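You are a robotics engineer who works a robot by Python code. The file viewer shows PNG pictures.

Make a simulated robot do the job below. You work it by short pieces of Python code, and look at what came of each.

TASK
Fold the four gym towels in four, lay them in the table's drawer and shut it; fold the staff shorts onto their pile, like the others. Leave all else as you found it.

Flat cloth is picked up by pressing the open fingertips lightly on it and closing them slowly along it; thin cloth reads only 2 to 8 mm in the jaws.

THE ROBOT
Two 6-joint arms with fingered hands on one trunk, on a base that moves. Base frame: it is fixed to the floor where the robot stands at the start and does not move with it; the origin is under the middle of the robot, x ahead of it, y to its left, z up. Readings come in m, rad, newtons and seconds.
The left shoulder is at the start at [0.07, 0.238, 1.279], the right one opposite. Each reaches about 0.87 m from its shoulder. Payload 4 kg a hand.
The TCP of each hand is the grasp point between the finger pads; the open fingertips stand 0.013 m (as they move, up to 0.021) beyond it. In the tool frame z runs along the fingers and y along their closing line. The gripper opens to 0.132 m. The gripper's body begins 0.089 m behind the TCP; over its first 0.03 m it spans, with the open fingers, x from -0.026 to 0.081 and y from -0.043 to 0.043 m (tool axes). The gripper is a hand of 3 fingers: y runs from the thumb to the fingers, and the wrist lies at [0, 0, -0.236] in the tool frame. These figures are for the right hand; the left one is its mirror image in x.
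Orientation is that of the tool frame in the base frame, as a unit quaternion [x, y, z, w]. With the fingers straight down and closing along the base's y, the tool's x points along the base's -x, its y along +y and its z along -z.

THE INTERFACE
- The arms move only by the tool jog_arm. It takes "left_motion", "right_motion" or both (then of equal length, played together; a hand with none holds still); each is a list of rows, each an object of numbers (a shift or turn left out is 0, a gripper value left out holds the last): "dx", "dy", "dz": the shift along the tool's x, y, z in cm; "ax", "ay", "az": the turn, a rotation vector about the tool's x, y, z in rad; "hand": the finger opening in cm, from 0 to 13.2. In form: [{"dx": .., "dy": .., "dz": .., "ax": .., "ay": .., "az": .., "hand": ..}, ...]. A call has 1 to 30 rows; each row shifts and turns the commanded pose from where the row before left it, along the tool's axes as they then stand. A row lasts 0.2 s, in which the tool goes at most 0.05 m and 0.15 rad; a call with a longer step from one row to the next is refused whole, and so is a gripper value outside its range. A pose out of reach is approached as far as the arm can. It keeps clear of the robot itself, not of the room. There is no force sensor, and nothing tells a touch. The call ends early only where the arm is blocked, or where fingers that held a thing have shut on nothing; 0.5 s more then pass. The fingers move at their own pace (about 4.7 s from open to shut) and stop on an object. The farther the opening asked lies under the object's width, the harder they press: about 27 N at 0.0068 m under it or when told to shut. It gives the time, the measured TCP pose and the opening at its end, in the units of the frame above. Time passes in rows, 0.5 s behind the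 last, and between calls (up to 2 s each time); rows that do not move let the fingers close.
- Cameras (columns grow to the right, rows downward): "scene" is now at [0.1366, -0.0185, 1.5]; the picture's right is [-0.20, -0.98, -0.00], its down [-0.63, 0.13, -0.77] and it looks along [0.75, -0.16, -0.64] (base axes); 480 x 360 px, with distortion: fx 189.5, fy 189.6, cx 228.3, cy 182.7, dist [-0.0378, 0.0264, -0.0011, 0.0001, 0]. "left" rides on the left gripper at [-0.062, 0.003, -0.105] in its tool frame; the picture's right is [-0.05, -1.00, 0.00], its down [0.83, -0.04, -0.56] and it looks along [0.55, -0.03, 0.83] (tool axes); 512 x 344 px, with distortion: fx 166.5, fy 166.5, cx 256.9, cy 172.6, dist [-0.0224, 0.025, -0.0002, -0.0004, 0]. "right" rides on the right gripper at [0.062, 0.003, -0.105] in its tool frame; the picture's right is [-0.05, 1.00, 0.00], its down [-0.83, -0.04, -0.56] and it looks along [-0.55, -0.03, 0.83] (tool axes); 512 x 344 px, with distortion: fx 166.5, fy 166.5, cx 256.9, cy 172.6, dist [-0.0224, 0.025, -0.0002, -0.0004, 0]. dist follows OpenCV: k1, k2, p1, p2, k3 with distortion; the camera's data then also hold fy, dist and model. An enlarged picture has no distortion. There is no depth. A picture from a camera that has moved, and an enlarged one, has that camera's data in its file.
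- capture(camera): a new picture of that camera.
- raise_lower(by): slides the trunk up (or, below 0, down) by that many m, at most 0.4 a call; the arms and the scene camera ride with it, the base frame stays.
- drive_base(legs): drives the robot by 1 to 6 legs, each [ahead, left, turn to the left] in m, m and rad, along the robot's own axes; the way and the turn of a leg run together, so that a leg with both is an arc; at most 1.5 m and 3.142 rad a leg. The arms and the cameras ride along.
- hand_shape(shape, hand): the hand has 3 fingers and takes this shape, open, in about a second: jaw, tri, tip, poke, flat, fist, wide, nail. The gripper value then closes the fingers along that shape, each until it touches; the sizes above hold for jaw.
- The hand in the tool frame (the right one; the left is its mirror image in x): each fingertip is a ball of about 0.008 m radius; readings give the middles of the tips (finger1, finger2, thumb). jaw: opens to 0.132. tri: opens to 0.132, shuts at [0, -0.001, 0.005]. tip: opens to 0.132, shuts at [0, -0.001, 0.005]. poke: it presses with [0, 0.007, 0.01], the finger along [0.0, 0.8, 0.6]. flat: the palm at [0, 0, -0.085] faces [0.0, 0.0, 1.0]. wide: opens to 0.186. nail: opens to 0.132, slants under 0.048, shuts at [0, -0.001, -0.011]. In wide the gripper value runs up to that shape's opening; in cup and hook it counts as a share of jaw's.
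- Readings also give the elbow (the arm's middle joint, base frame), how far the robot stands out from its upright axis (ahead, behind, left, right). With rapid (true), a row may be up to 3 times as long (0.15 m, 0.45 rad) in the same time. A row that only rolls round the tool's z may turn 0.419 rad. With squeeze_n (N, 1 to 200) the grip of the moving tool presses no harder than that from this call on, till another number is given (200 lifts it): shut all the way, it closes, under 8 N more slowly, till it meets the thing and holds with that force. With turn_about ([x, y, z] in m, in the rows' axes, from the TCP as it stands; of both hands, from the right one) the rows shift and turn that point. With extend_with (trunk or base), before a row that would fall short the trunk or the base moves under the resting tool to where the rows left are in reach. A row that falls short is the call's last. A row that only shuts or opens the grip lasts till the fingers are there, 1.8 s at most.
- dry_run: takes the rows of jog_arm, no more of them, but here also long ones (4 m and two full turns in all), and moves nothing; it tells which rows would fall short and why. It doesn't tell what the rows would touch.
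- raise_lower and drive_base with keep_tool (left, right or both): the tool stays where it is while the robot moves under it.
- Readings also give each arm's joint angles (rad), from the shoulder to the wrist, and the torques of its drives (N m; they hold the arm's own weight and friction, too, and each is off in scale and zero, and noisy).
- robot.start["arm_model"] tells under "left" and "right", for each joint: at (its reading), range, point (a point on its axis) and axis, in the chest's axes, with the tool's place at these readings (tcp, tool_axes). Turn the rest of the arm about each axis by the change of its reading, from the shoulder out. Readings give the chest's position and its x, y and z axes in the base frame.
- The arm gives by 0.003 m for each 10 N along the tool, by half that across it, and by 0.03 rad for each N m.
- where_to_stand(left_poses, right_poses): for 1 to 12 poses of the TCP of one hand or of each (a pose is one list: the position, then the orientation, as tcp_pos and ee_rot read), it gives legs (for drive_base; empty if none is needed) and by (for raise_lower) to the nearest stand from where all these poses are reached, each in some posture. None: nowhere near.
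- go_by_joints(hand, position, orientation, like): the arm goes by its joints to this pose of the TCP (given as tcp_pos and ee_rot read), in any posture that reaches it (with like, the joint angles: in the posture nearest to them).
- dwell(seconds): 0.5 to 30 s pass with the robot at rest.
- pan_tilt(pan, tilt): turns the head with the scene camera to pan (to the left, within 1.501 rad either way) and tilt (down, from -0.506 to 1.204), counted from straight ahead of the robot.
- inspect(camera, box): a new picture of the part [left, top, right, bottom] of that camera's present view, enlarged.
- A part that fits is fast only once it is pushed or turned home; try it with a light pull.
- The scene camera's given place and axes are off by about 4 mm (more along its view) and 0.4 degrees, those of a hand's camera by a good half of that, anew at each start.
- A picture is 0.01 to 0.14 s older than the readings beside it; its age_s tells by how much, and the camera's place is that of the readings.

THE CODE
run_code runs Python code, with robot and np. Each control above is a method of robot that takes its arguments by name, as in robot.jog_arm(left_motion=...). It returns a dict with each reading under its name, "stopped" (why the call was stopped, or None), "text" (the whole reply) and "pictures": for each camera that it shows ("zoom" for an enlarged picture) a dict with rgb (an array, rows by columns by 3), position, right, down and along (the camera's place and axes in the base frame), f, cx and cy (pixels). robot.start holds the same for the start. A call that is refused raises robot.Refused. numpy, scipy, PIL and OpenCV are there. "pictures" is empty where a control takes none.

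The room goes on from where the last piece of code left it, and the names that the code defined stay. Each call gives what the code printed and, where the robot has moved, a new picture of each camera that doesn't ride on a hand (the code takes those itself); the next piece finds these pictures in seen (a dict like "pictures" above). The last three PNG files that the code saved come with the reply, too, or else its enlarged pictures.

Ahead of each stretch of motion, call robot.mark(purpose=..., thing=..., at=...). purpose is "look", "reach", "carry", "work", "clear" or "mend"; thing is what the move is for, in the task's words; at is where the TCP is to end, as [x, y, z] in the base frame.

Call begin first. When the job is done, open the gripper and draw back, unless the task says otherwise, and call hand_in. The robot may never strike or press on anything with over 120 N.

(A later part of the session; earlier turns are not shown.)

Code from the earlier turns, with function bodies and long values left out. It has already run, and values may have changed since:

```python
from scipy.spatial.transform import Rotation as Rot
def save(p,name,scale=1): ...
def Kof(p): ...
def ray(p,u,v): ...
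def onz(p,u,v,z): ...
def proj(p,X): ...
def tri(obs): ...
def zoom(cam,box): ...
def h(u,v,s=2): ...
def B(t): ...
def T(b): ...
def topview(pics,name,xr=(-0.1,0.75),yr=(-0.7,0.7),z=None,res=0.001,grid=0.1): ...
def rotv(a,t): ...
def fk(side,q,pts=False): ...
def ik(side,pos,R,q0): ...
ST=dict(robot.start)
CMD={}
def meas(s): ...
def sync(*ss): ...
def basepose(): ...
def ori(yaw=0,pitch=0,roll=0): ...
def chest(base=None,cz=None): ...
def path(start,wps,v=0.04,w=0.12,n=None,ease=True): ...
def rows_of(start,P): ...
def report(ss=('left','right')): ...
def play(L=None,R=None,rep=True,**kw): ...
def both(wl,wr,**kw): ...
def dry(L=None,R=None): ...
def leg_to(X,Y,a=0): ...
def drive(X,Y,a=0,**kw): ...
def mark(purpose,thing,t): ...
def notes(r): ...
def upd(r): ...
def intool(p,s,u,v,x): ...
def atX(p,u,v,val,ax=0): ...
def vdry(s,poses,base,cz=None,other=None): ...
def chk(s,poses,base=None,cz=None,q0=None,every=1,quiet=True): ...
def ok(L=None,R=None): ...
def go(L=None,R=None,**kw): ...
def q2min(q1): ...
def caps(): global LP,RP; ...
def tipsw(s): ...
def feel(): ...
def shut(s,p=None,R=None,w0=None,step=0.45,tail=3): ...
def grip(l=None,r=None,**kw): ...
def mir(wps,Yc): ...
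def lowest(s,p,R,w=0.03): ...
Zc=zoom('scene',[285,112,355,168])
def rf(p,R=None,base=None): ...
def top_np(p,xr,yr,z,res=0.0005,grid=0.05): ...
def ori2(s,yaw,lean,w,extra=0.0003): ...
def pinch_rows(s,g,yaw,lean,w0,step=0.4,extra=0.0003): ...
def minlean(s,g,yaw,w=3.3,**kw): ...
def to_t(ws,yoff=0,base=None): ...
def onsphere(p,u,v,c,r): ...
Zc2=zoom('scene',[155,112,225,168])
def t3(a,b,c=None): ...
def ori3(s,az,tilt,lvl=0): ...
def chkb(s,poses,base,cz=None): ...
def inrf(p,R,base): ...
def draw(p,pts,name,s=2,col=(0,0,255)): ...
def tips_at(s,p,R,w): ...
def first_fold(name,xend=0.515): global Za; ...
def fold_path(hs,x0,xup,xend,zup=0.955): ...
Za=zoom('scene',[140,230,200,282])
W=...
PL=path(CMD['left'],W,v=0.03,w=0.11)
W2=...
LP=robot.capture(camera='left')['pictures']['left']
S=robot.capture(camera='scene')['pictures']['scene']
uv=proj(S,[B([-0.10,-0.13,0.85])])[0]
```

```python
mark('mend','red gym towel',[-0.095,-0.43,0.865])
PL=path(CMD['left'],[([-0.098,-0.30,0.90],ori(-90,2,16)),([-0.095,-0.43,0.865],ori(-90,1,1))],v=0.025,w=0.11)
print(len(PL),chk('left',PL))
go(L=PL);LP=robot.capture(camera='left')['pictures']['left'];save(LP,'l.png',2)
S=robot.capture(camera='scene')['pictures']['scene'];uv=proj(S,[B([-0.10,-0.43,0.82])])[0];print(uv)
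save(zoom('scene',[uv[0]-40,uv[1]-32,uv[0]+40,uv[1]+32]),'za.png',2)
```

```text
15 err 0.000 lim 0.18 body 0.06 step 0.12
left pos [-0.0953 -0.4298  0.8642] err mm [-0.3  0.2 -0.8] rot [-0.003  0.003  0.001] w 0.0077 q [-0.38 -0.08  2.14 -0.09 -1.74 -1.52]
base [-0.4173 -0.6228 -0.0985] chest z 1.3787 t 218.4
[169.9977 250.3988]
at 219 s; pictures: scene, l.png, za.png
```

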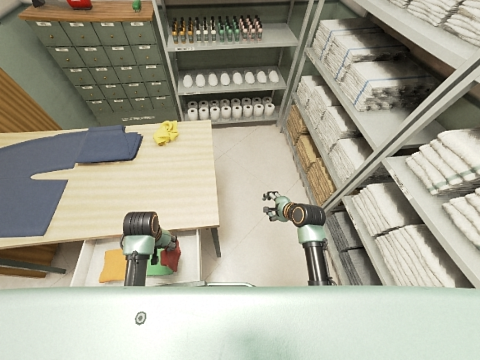

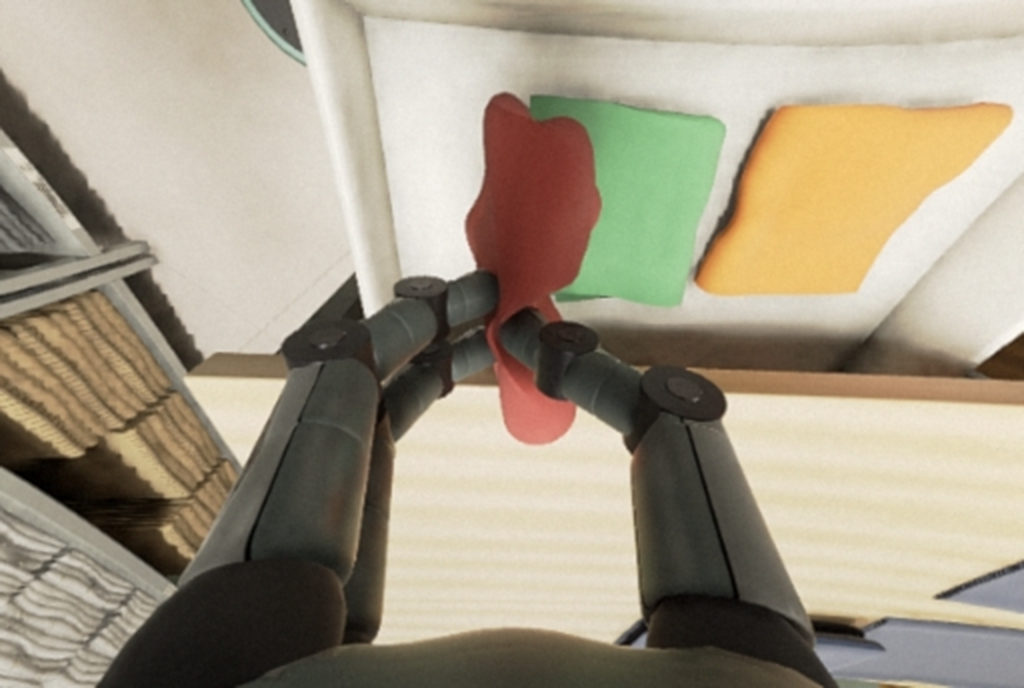

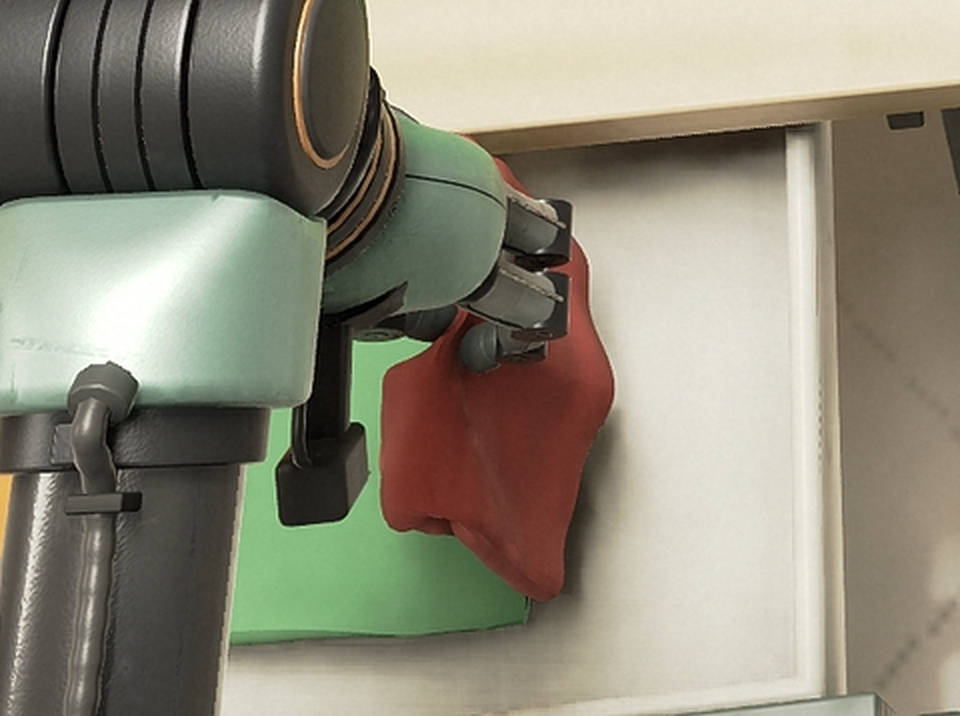

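```python
def fake(box,ref):
    z=dict(zoom('scene',box))
    for k in('position','right','down','along'): z[k]=ref[k]
    return z
zo=fake([225,145,315,210],Zc);c=np.array([0.1502,-0.1212,0.9648])
for nm,uv in[('thumb near-bottom a',(570,579)),('b',(608,555)),('c',(500,556)),('fing near-bottom',(400,605)),('fing far',(407,347))]:
    print('orange',nm,[None if onsphere(zo,*h(*uv),c,r_) is None else onsphere(zo,*h(*uv),c,r_)-c for r_ in(0.125,0.143)])
zg=fake([150,140,240,210],Zc2);c=np.array([0.145,-0.4641,0.9698])
for nm,uv in[('thumb near-bottom',(350,578)),('fing near-bottom',(497,610)),('thumb far',(275,385))]:
    print('green',nm,[None if onsphere(zg,*h(*uv),c,r_) is None else onsphere(zg,*h(*uv),c,r_)-c for r_ in(0.125,0.143)])
save(zoom('left',[330,20,512,170]),'z1.png',2);save(zoom('left',[215,30,375,165]),'z2.png',2);save(zoom('scene',[88,232,148,288]),'z3.png',2)
```

```text
orange thumb near-bottom a [array([-0.0449, -0.0342, -0.1115]), array([-0.0335, -0.0406, -0.133 ])]
orange b [array([-0.0352, -0.0505, -0.1088]), array([-0.0242, -0.057 , -0.1289])]
orange c [array([-0.029 , -0.0096, -0.1212]), array([-0.0181, -0.0148, -0.1411])]
orange fing near-bottom [array([-0.0618,  0.038 , -0.1018]), array([-0.0466,  0.0321, -0.1313])]
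orange fing far [array([ 0.0648,  0.0224, -0.1045]), array([ 0.0755,  0.0189, -0.12  ])]
green thumb near-bottom [array([-0.0364,  0.0308, -0.1155]), array([-0.0248,  0.0357, -0.1362])]
green fing near-bottom [array([-0.0638, -0.0336, -0.1021]), array([-0.0481, -0.0293, -0.1314])]
green thumb far [array([ 0.0512,  0.0639, -0.0944]), array([ 0.0617,  0.0683, -0.1094])]
at 221 s; pictures: z1.png, z2.png, z3.png
```

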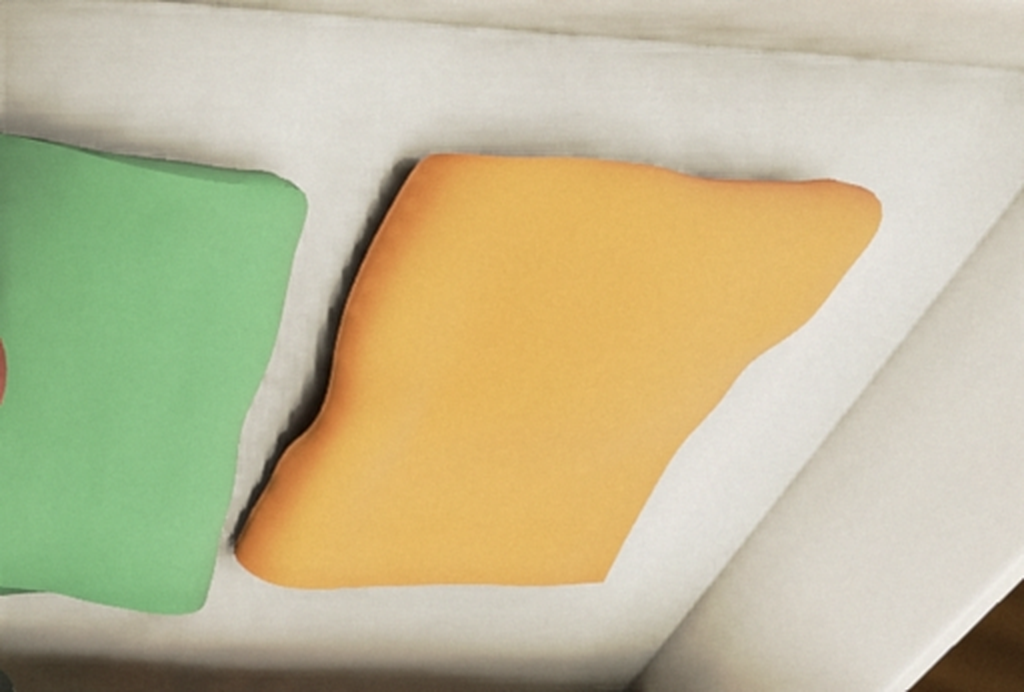

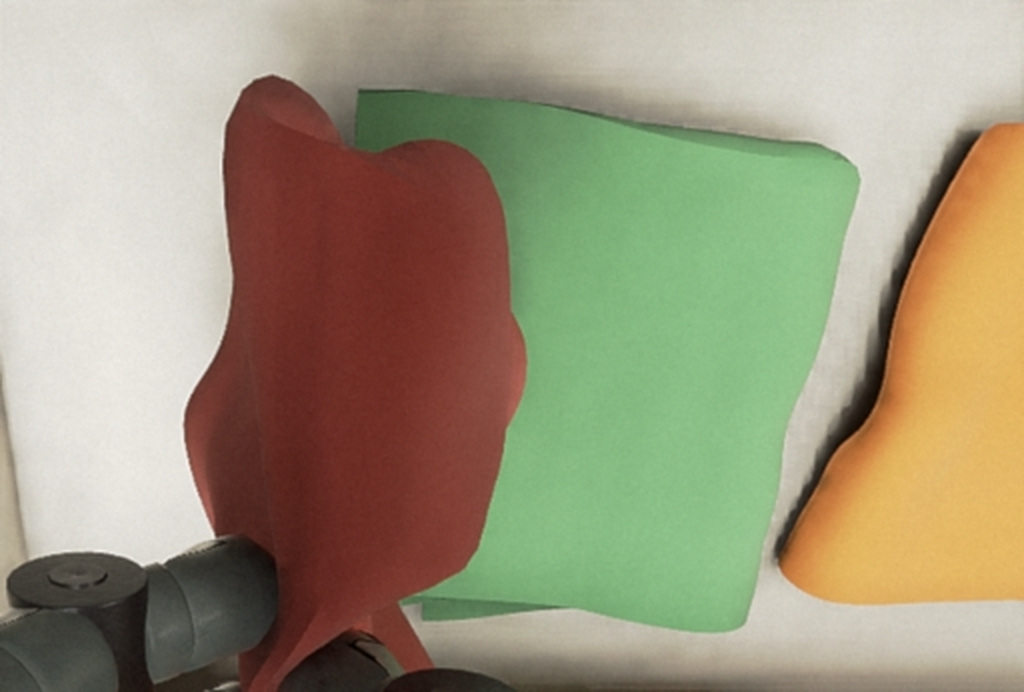

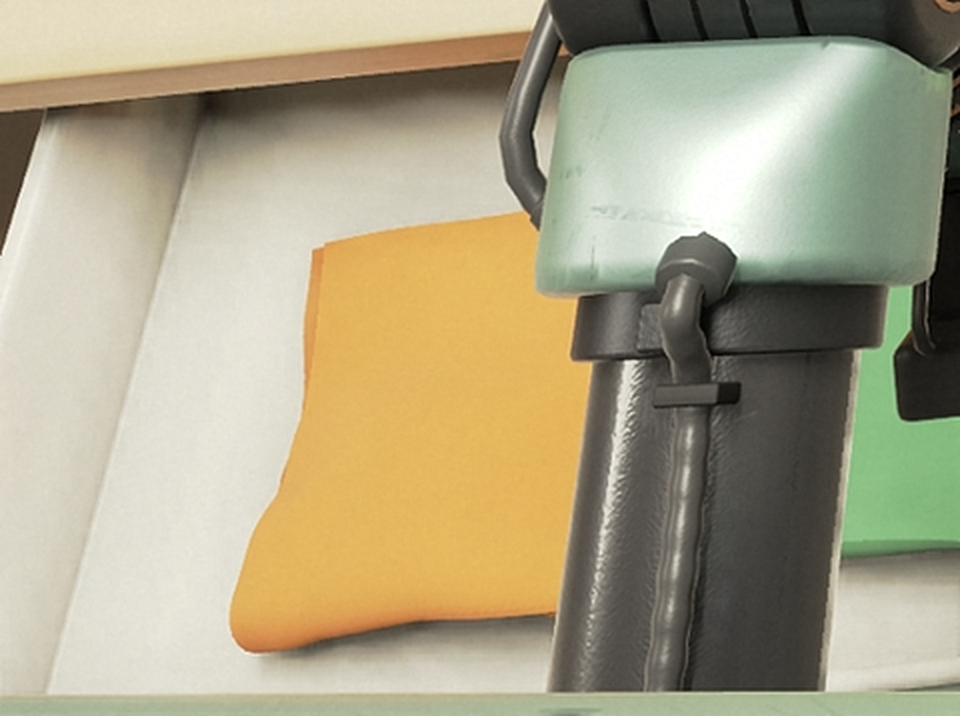

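```python
print([onsphere(LP,*h(601,205),meas('left')[0],r_)-meas('left')[0] for r_ in(0.13,0.15)])
W=[([-0.13,-0.437,0.85],ori(-90,0,0)),([-0.118,-0.428,0.828],ori(-90,0,0)),([-0.097,-0.405,0.812],ori(-90,0,-3)),([-0.093,-0.365,0.79],ori(-90,0,-12)),([-0.095,-0.32,0.752],ori(-90,0,-27)),([-0.097,-0.29,0.728],ori(-90,0,-38)),([-0.097,-0.28,0.722],ori(-90,0,-41))]
PL=path(CMD['left'],W,v=0.014,w=0.09)
print(len(PL),chk('left',PL),lowest('left',*W[-1],0.026))
mark('mend','red gym towel',W[-1][0])
go(L=PL);LP=robot.capture(camera='left')['pictures']['left'];save(LP,'l.png',2)
Za=zoom('scene',[128,230,188,282]);save(Za,'za.png',2)
```

```text
[array([-0.022 ,  0.0551, -0.1157]), array([-0.0181,  0.0606, -0.136 ])]
22 err 0.000 lim 0.27 body 0.03 step 0.15 (np.float64(0.6965), 2)
left pos [-0.0963 -0.2801  0.7208] err mm [ 0.7 -0.1 -1.2] rot [-0.004  0.004  0.001] w 0.0075 q [-0.15  0.58  0.93  1.47 -1.27 -2.24]
base [-0.4173 -0.6228 -0.0985] chest z 1.3787 t 225.7
at 226 s; pictures: scene, l.png, za.png
```

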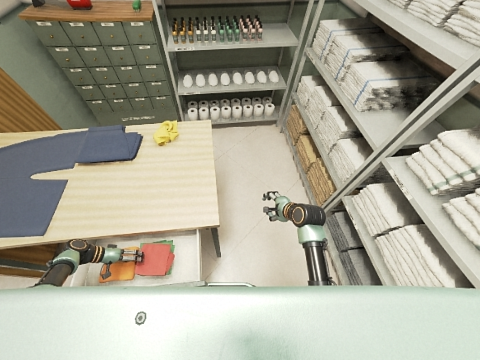

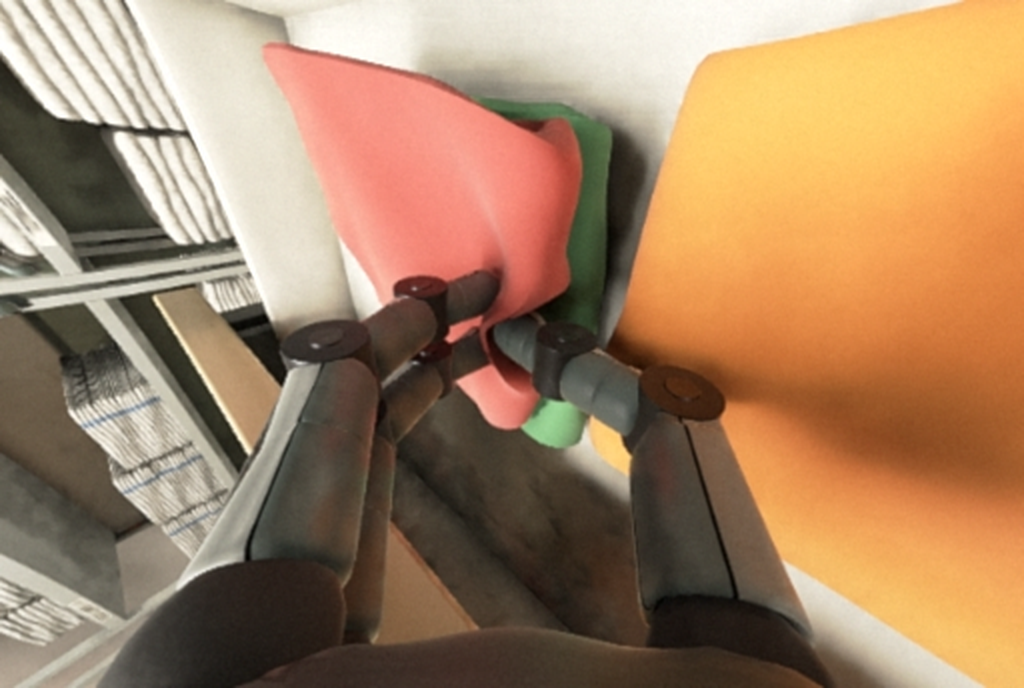

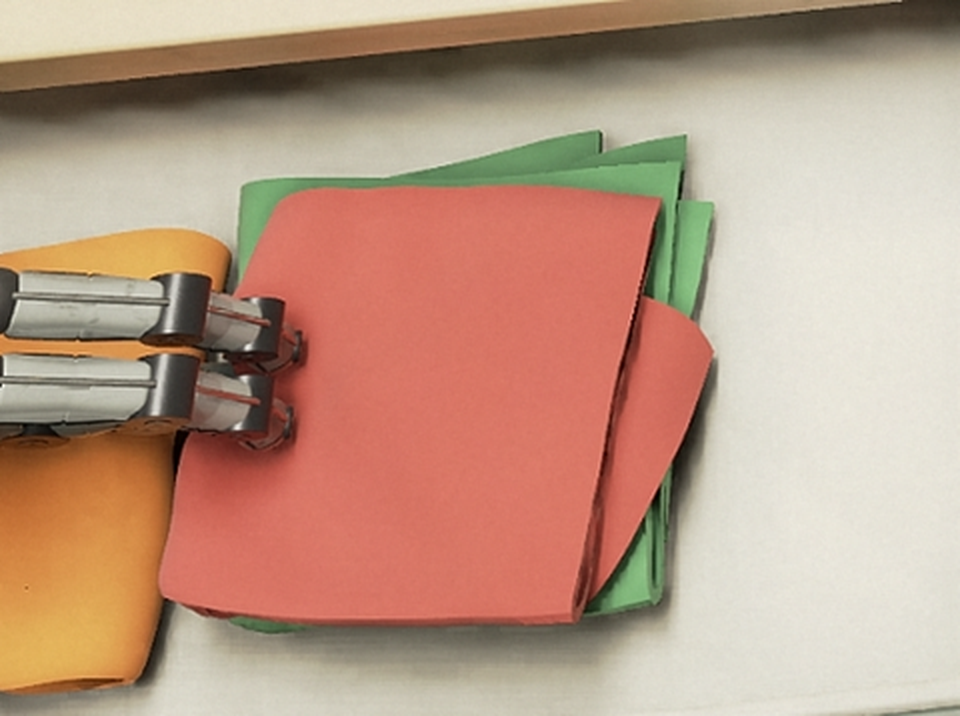

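```python
feel()
tb=np.array([-0.42,-0.755,-0.0985])
W=[([-0.10,-0.615,0.87],ori(-90,0,-5)),([-0.10,-0.61,0.80],ori(-90,0,-5)),([-0.10,-0.57,0.778],ori(-90,0,-3)),([-0.10,-0.50,0.776],ori(-90,0,-6)),([-0.10,-0.43,0.775],ori(-90,0,-14)),([-0.10,-0.372,0.765],ori(-90,0,-22)),([-0.10,-0.345,0.735],ori(-90,0,-28)),([-0.10,-0.337,0.72],ori(-90,0,-30))]
print(chkb('left',[(np.array(w[0]),w[1]) for w in W],tb))
mark('mend','red gym towel',[-0.10,-0.615,0.91])
PL=path(CMD['left'],[([-0.097,-0.32,0.785],ori(-90,0,-30)),([-0.098,-0.39,0.88],ori(-90,0,-12)),([-0.10,-0.475,0.915],ori(-90,0,-6))],v=0.026,w=0.11)
print(chk('left',PL))
go(L=PL)
drive(*tb)
LP=robot.capture(camera='left')['pictures']['left'];save(LP,'l.png',2);report()
S=robot.capture(camera='scene')['pictures']['scene'];uv=proj(S,[B(meas('left')[0]-[0,0,0.06])])[0]
save(zoom('scene',[uv[0]-45,uv[1]-36,uv[0]+45,uv[1]+36]),'za.png',2)
```

```text
left tips [[-0.0121, 0.0122, 0.0049], [0.0121, 0.0121, 0.0053], [-0.0003, -0.001, -0.0013]] tq [2.57, 9.56, -0.12, 2.44, 0.38, -0.39, -0.03] tipz [0.7252 0.7247 0.7211]
right tips [[0.0115, 0.0203, 0.0055], [-0.0113, 0.0209, 0.0059], [0.0001, -0.0216, 0.0037]] tq [4.0, -0.8, -0.32, 6.08, 0.34, 0.61, 0.0] tipz [0.8945 0.8891 0.8691]
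err 0.000 lim 0.14 body -0.10 step 0.47
err 0.000 lim 0.10 body -0.07 step 0.22
DRY: left hand would fall short: row 13 (row 13: the arm would meet the robot's body; short by 0.005 m and 0.0 rad; the last pose is in reach with the trunk moved by 0.1 m; with extend_with the robot looks for a place from which the rows are in reach)
Traceback (most recent call last):
  File "code78", line 8, in <module>
    go(L=PL)
    ~~^^^^^^
  File "code20", line 13, in go
    if not ok(L,R): raise RuntimeError('dry run failed')
                    ^^^^^^^^^^^^^^^^^^^^^^^^^^^^^^^^^^^^
RuntimeError: dry run failed
at 227 s; pictures: scene
```

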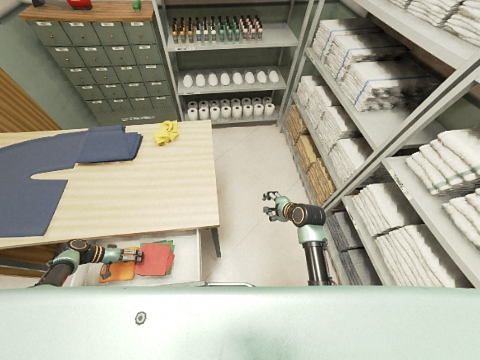

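```python
tb=np.array([-0.42,-0.775,-0.0985])
W=[([-0.10,-0.61,0.87],ori(-90,0,-8)),([-0.10,-0.605,0.80],ori(-90,0,-7)),([-0.10,-0.57,0.778],ori(-90,0,-4)),([-0.10,-0.50,0.776],ori(-90,0,-6)),([-0.10,-0.43,0.775],ori(-90,0,-14)),([-0.10,-0.372,0.765],ori(-90,0,-22)),([-0.10,-0.345,0.735],ori(-90,0,-27)),([-0.10,-0.337,0.72],ori(-90,0,-28))]
print(chkb('left',[(np.array(w[0]),w[1]) for w in W],tb))
PL=path(CMD['left'],[([-0.097,-0.32,0.785],ori(-90,0,-30)),([-0.098,-0.39,0.88],ori(-90,0,-13)),([-0.10,-0.455,0.915],ori(-90,0,-9))],v=0.026,w=0.11)
print(chk('left',PL))
go(L=PL)
LP=robot.capture(camera='left')['pictures']['left'];save(LP,'l.png',2);feel()
S=robot.capture(camera='scene')['pictures']['scene'];uv=proj(S,[B(meas('left')[0]-[0,0,0.06])])[0]
save(zoom('scene',[uv[0]-45,uv[1]-36,uv[0]+45,uv[1]+36]),'za.png',2)
```

```text
err 0.000 lim 0.24 body 0.10 step 0.46
err 0.000 lim 0.10 body 0.16 step 0.20
left pos [-0.1002 -0.454   0.915 ] err mm [-0.2  1.   0. ] rot [-0.007  0.003  0.002] w 0.007 q [-0.36  0.02  2.28  0.2  -1.9  -1.39]
base [-0.4173 -0.6228 -0.0985] chest z 1.3787 t 230.0
left tips [[-0.0121, 0.0122, 0.0049], [0.0123, 0.0111, 0.0049], [0.0006, -0.0032, -0.0013]] tq [1.77, 0.52, 0.04, 5.88, 0.32, -0.06, 0.02] tipz [0.9122 0.9119 0.9158]
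right tips [[0.0115, 0.0203, 0.0055], [-0.0113, 0.0209, 0.0059], [0.0001, -0.0216, 0.0037]] tq [3.71, -0.15, -0.23, 5.97, 0.36, 0.58, 0.02] tipz [0.8947 0.8891 0.8692]
at 231 s; pictures: scene, l.png, za.png
```

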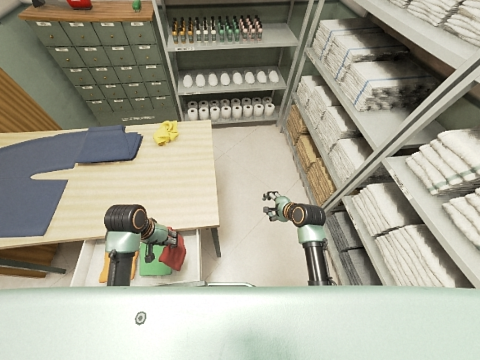

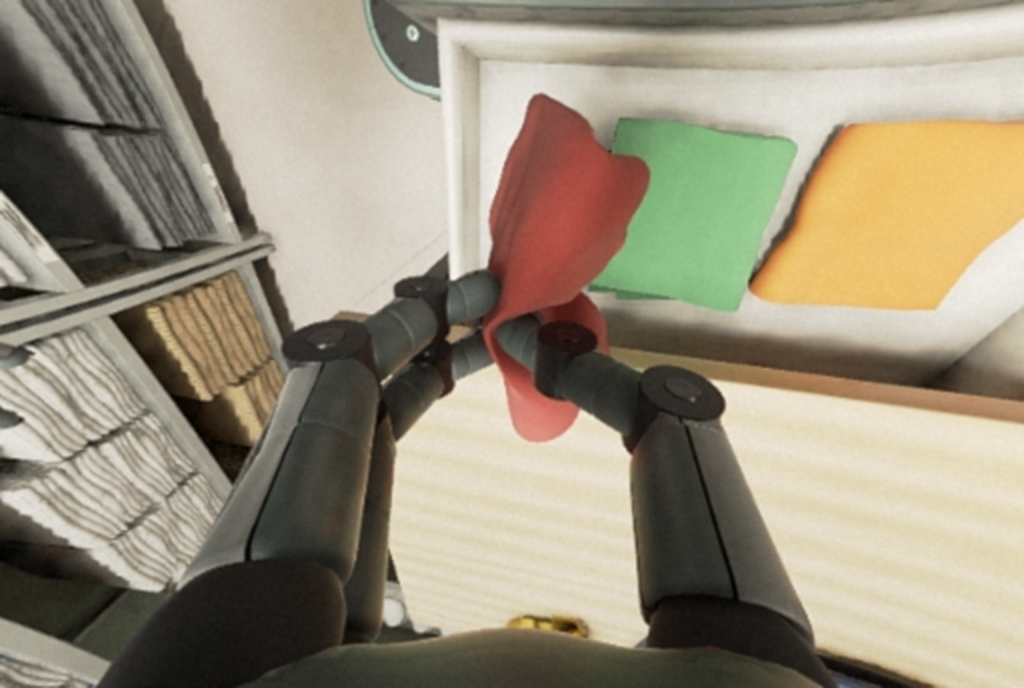

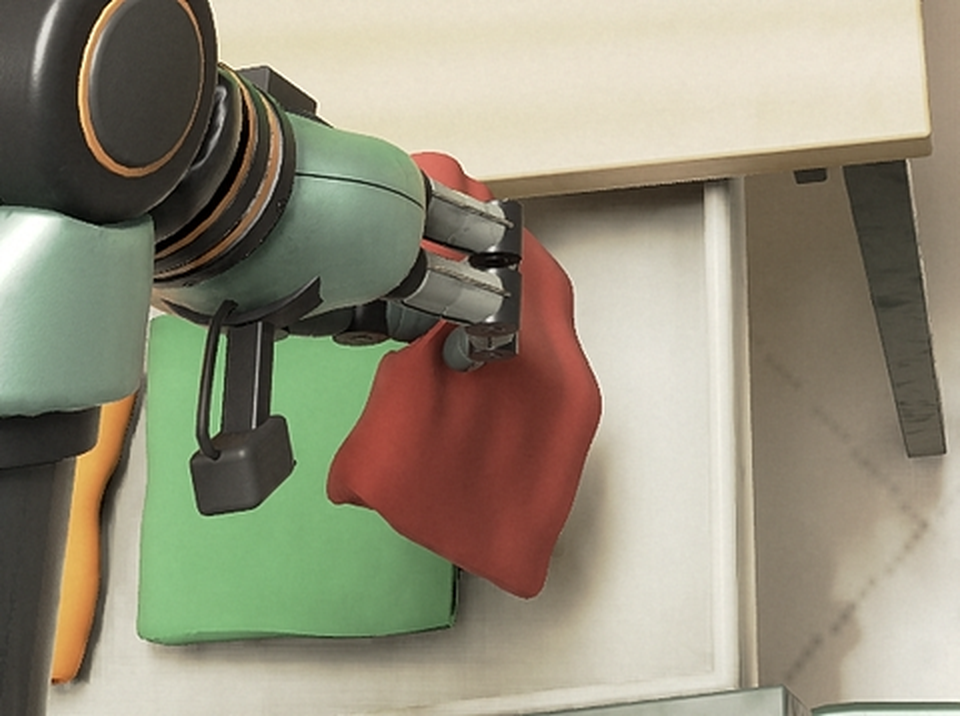

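```python
drive(*tb);report(('left',))
PL=path(CMD['left'],W,v=0.017,w=0.09)
print(len(PL),chk('left',PL),min(lowest('left',x[0],x[1],0.008)[0] for x in PL if -0.56<x[0][1]<-0.49))
mark('mend','red gym towel',W[-1][0])
go(L=PL);LP=robot.capture(camera='left')['pictures']['left'];save(LP,'l.png',2)
S=robot.capture(camera='scene')['pictures']['scene'];uv=proj(S,[B([-0.10,-0.40,0.69])])[0]
Za=zoom('scene',[uv[0]-33,uv[1]-27,uv[0]+33,uv[1]+27]);save(Za,'za.png',2)
```

```text
base [-0.4198 -0.7737 -0.1035]
left pos [-0.1027 -0.6053  0.9147] err mm [0. 0. 0.] rot [0. 0. 0.] w 0.007 q [-0.36  0.01  2.28  0.18 -1.9  -1.4 ]
base [-0.4198 -0.7737 -0.1035] chest z 1.3787 t 233.3
29 err 0.000 lim 0.11 body 0.12 step 0.14 0.7625
left pos [-0.0998 -0.3365  0.7199] err mm [ 0.2  0.5 -0.1] rot [-0.001  0.002 -0.002] w 0.0073 q [-0.17  0.69  0.93  1.38 -1.18 -2.2 ]
base [-0.4197 -0.7736 -0.1035] chest z 1.3787 t 240.3
at 240 s; pictures: scene, l.png, za.png
```

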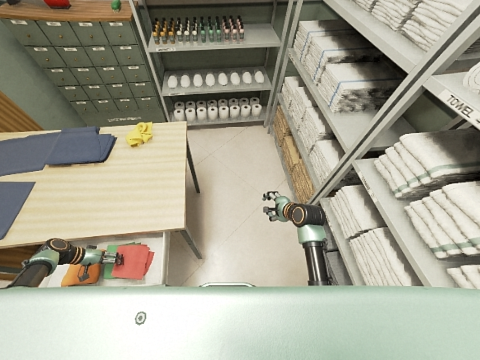

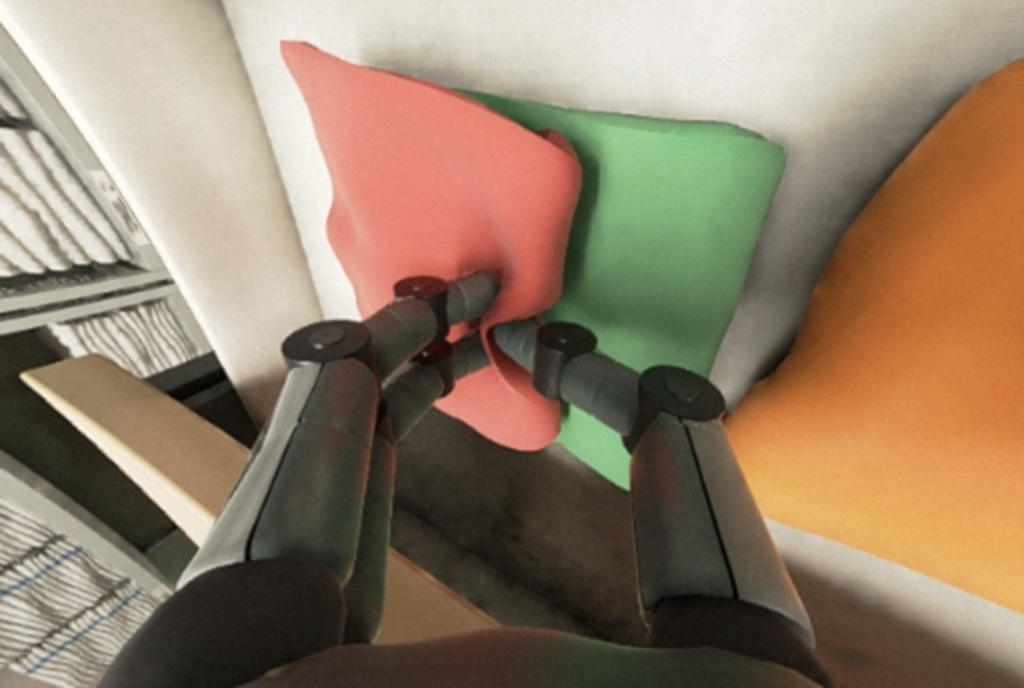

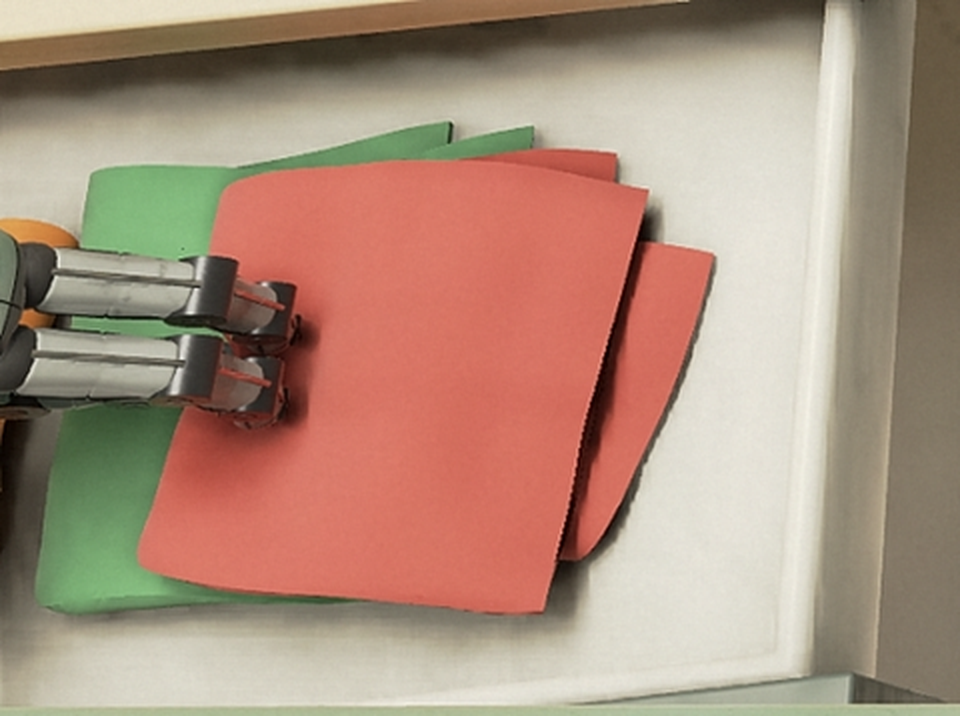

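```python
mark('clear','red gym towel',[-0.10,-0.32,0.80])
grip(l=2.6);print(ST['left_gripper_width'])
W=[([-0.10,-0.315,0.735],ori(-90,0,-28)),([-0.10,-0.305,0.785],ori(-90,0,-24))]
PL=path(CMD['left'],W,v=0.018);print(chk('left',PL))
go(L=PL);LP=robot.capture(camera='left')['pictures']['left'];save(LP,'l.png',2)
Za=zoom('scene',[uv[0]-33,uv[1]-27,uv[0]+33,uv[1]+27]);save(Za,'za.png',2)
Zy=zoom('scene',[118,112,162,152]);save(Zy,'z1.png',2)
```

```text
0.0272
err 0.000 lim 0.77 body 0.87 step 0.10
left pos [-0.1001 -0.3044  0.7854] err mm [-0.1  0.6  0.4] rot [-0.004 -0.001 -0.001] w 0.027 q [-0.39  0.92  1.24  1.52 -1.13 -2.01]
base [-0.4197 -0.7736 -0.1035] chest z 1.3787 t 243.4
at 243 s; pictures: scene, l.png, za.png, z1.png
```

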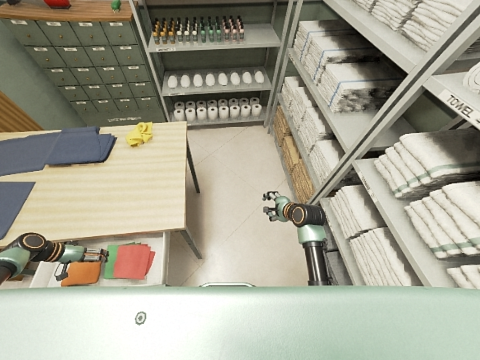

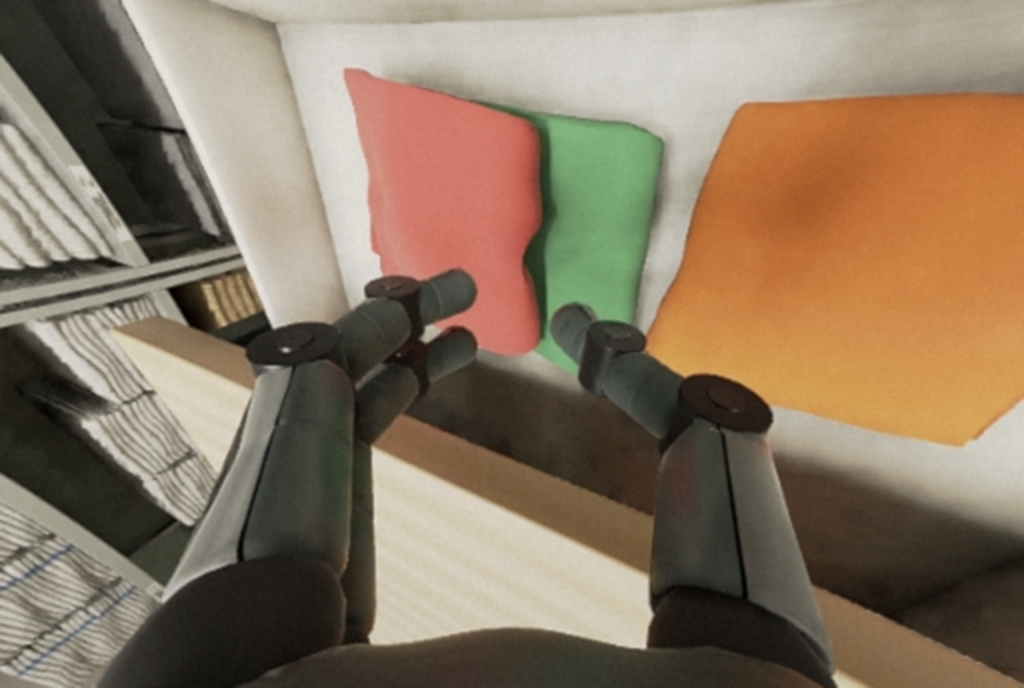

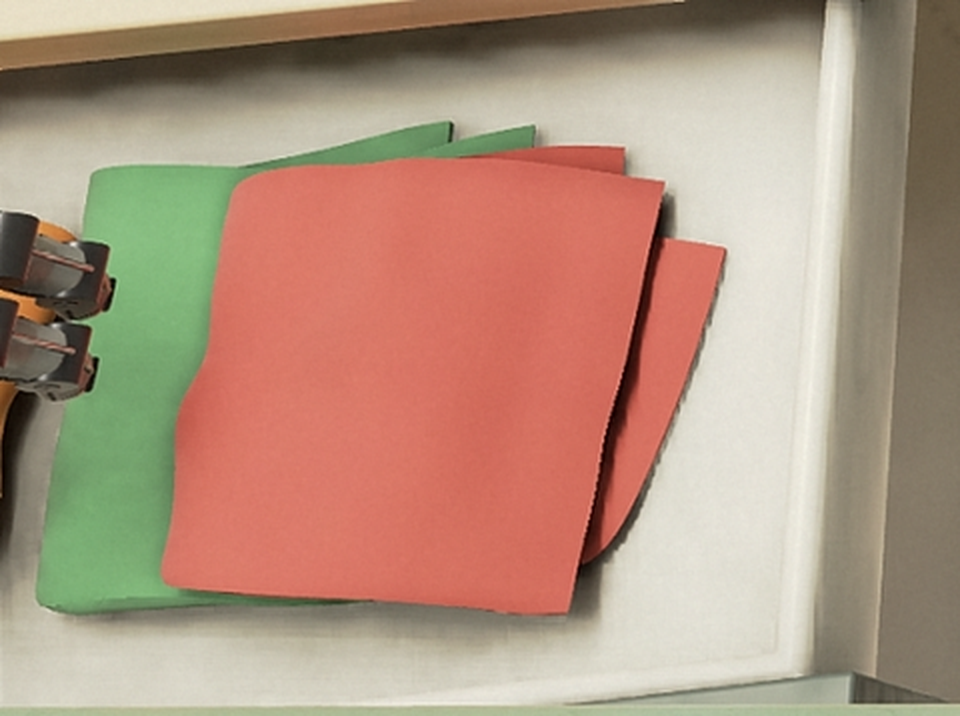

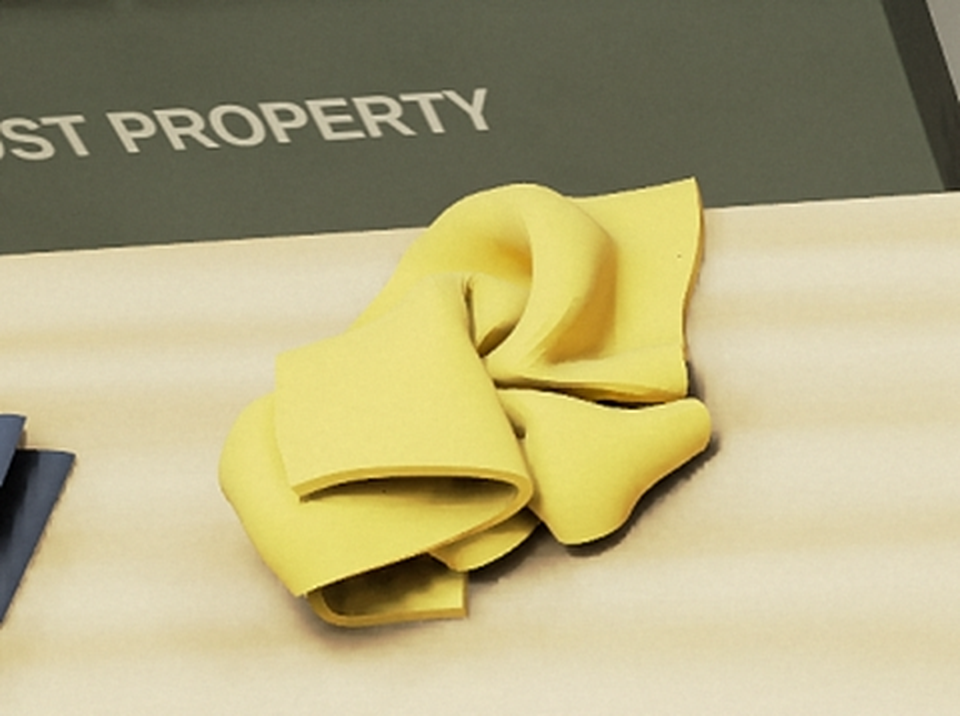

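```python
def t3y(a,b,c):
    X,e=tri([(Zc,*h(*a)),(Zc2,*h(*b)),(Zy,*h(*c))]);return T(X),e
print(t3y((246,302),(202,304),(300,492)),t3y((183,207),(177,209),(276,353)),t3y((282,392),(302,394),(466,612)))
try: print('R',T(tri([(Zc2,*h(432,92)),(Zy,*h(694,179))])[0]))
except Exception as ex: print(ex)
tb=np.array([-0.245,-0.53,0.0])
def orz(az,pitch,roll=0): return Rot.from_euler('z',az,degrees=True).as_matrix()@ori(0,pitch,roll)
GP=np.array([0.503,-0.358,0.854])
for az,pt in((-20,55),(-15,60),(-10,60)):
    RP_=orz(az,pt);print(az,pt,chkb('left',[(GP,RP_),(GP-0.07*RP_[:,2],RP_)],tb),chkb('left',[(GP,RP_),(GP-0.07*RP_[:,2],RP_)],tb,1.32),lowest('left',GP,RP_,0.03))
```

```text
(array([ 0.4906, -0.337 ,  0.8536]), [0.0002, 0.0005, 0.0003]) (array([ 0.5488, -0.3209,  0.8557]), [0.0011, 0.0003, 0.0008]) (array([ 0.4852, -0.3678,  0.8045]), [0.0006, 0.0004, 0.0003])
R [ 0.6769 -0.4178  0.8101]
-20 55 err 0.000 lim 0.40 body 0.21 step 0.68 err 0.000 lim 0.40 body 0.21 step 0.46 (np.float64(0.8204), 5)
-15 60 err 0.000 lim 0.38 body 0.17 step 0.68 err 0.000 lim 0.38 body 0.17 step 0.46 (np.float64(0.8178), 5)
-10 60 err 0.000 lim 0.35 body 0.12 step 0.65 err 0.000 lim 0.34 body 0.11 step 0.46 (np.float64(0.8178), 5)
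at 243 s; pictures: none, as the robot has not moved
```

```python
RP_=orz(-15,58);hP=GP-0.065*RP_[:,2]+[0,0,0.01]
wl=[([-0.085,-0.33,0.875],ori(-70,15,-22),3.0),(*rf(*inrf(hP,RP_,tb)),3.0)]
PL=path(CMD['left'],wl,v=0.04,w=0.12)
print(len(PL),chk('left',PL),min(lowest('left',x[0],x[1])[0] for x in PL if x[0][0]>-0.06))
mark('reach','yellow gym towel',hP)
go(L=PL)
drive(*tb);report()
LP=robot.capture(camera='left')['pictures']['left'];save(LP,'l.png',2)
S=robot.capture(camera='scene')['pictures']['scene'];uv=proj(S,[B([0.53,-0.36,0.84])])[0]
Zy2=zoom('scene',[uv[0]-32,uv[1]-26,uv[0]+32,uv[1]+26]);save(Zy2,'za.png',2)
```

```text
22 err 0.017 lim 0.00 body 0.16 step 0.82 0.8599
DRY: left hand would fall short: row 5 (row 5: the arm can't take that pose from this posture; short by 0.02 m and 0.105 rad; another posture of the arm reaches the last pose; with extend_with the robot looks for a place from which the rows are in reach)
Traceback (most recent call last):
  File "code83", line 6, in <module>
    go(L=PL)
    ~~^^^^^^
  File "code20", line 13, in go
    if not ok(L,R): raise RuntimeError('dry run failed')
                    ^^^^^^^^^^^^^^^^^^^^^^^^^^^^^^^^^^^^
RuntimeError: dry run failed
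at 243 s; pictures: scene
```

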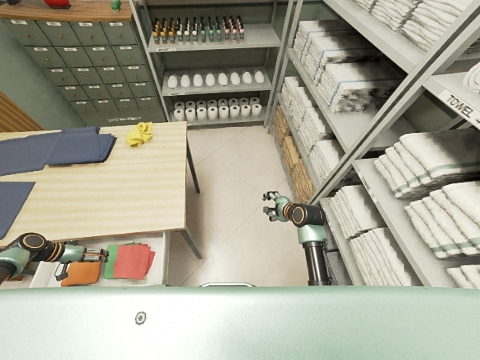

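```python
wl=[([-0.08,-0.40,0.855],ori(-75,12,-18),3.0),(*rf(*inrf(hP,RP_,tb)),3.0)]
PL=path(CMD['left'],wl,v=0.04,w=0.12)
print(len(PL),chk('left',PL),min(lowest('left',x[0],x[1])[0] for x in PL if x[0][0]>-0.06))
go(L=PL)
drive(*tb);report()
LP=robot.capture(camera='left')['pictures']['left'];save(LP,'l.png',2)
S=robot.capture(camera='scene')['pictures']['scene'];uv=proj(S,[B([0.53,-0.36,0.84])])[0]
Zy2=zoom('scene',[uv[0]-32,uv[1]-26,uv[0]+32,uv[1]+26]);save(Zy2,'za.png',2)
```

```text
18 err 0.000 lim 0.37 body 0.16 step 0.31 0.8481
left pos [ 0.2906 -0.659   0.8985] err mm [-0.   1.1  0.1] rot [ 0.005 -0.004  0.002] w 0.03 q [ 0.27  0.    1.22  0.44 -0.54 -0.53]
base [-0.4197 -0.7736 -0.1035] chest z 1.3787 t 248.0
base [-0.2418 -0.5301 -0.0015]
left pos [ 0.4515 -0.3468  0.8991] err mm [0. 0. 0.] rot [0. 0. 0.] w 0.03 q [ 0.28  0.    1.22  0.44 -0.54 -0.53]
right pos [ 0.2177 -0.6967  0.8843] err mm [0. 0. 0.] rot [0. 0. 0.] w 0.0262 q [-0.27 -0.02  1.96  0.32 -1.1  -0.17]
base [-0.2418 -0.5301 -0.0015] chest z 1.3787 t 250.7
at 251 s; pictures: scene, l.png, za.png
```

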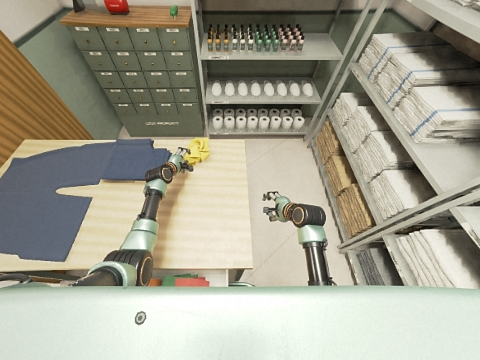

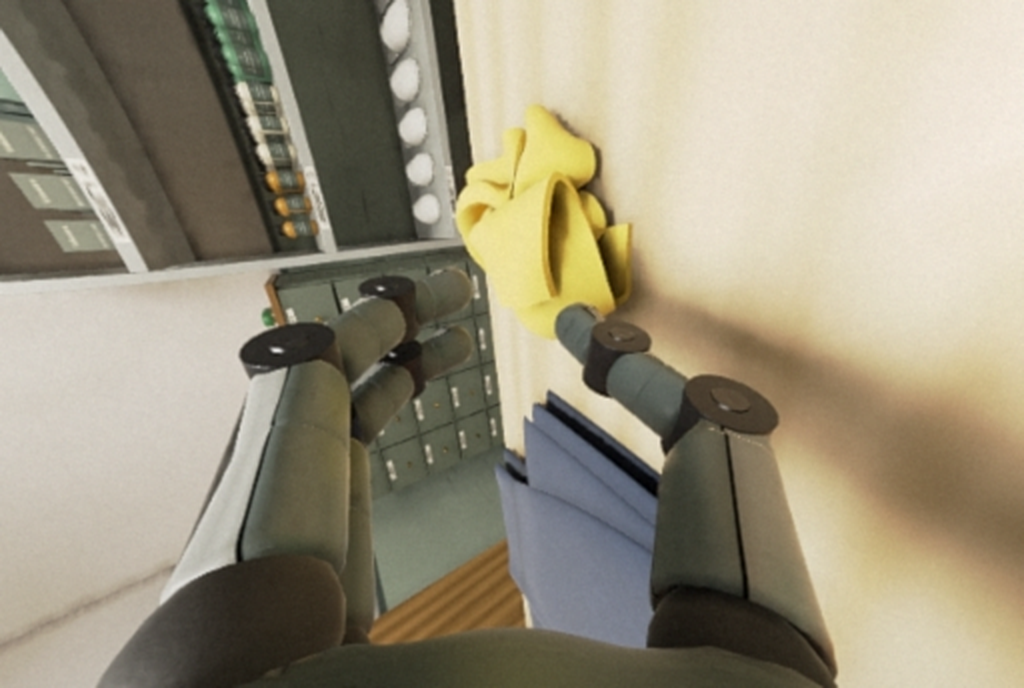

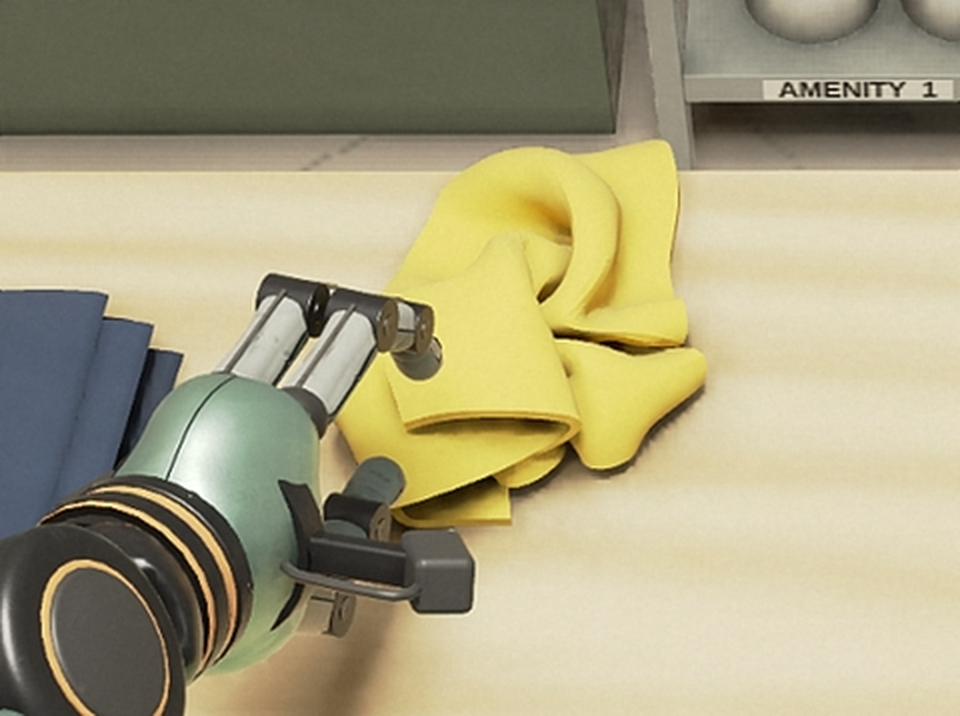

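```python
Zl=zoom('left',[240,80,330,175])
X,e=tri([(Zy2,*h(407,426)),(LP,*h(555,295))]);print(T(X),e, T(onz(LP,*h(555,295),0.856)),T(onz(LP,*h(555,295),0.852)))
GP=np.array([0.501,-0.362,0.856])
draw(Zl,tips_at('left',GP,RP_,3.0)+[GP],'z1.png')
PL=path(CMD['left'],[(GP-0.03*RP_[:,2]+[0,0,-0.003],RP_),(GP,RP_)],v=0.014)
print(chk('left',PL,quiet=False,every=3))
go(L=PL);LP=robot.capture(camera='left')['pictures']['left'];save(LP,'l.png',2)
save(zoom('scene',[uv[0]-32,uv[1]-26,uv[0]+32,uv[1]+26]),'za.png',2)
```

```text
[ 0.498  -0.3384  0.8437] [0.0032, 0.0032] [ 0.4825 -0.3461  0.856 ] [ 0.4876 -0.3446  0.852 ]
l 0 [ 0.455 -0.348  0.892] [ 0.3  -0.    1.16  0.46 -0.51 -0.55] err 0.000 mg 0.40 body 0.16
l 3 [ 0.482 -0.357  0.865] [ 0.44 -0.02  0.86  0.6  -0.37 -0.72] err 0.000 mg 0.39 body 0.18
l 5 [ 0.501 -0.362  0.856] [ 0.56 -0.02  0.63  0.78 -0.28 -0.91] err 0.000 mg 0.38 body 0.20
err 0.000 lim 0.38 body 0.16 step 0.14
left pos [ 0.501  -0.3622  0.8557] err mm [ 0.  -0.2 -0.3] rot [-0.001 -0.001 -0.002] w 0.03 q [ 0.56 -0.02  0.65  0.78 -0.29 -0.91]
base [-0.2419 -0.5302 -0.0025] chest z 1.3787 t 252.4
at 252 s; pictures: scene, z1.png, l.png, za.png
```

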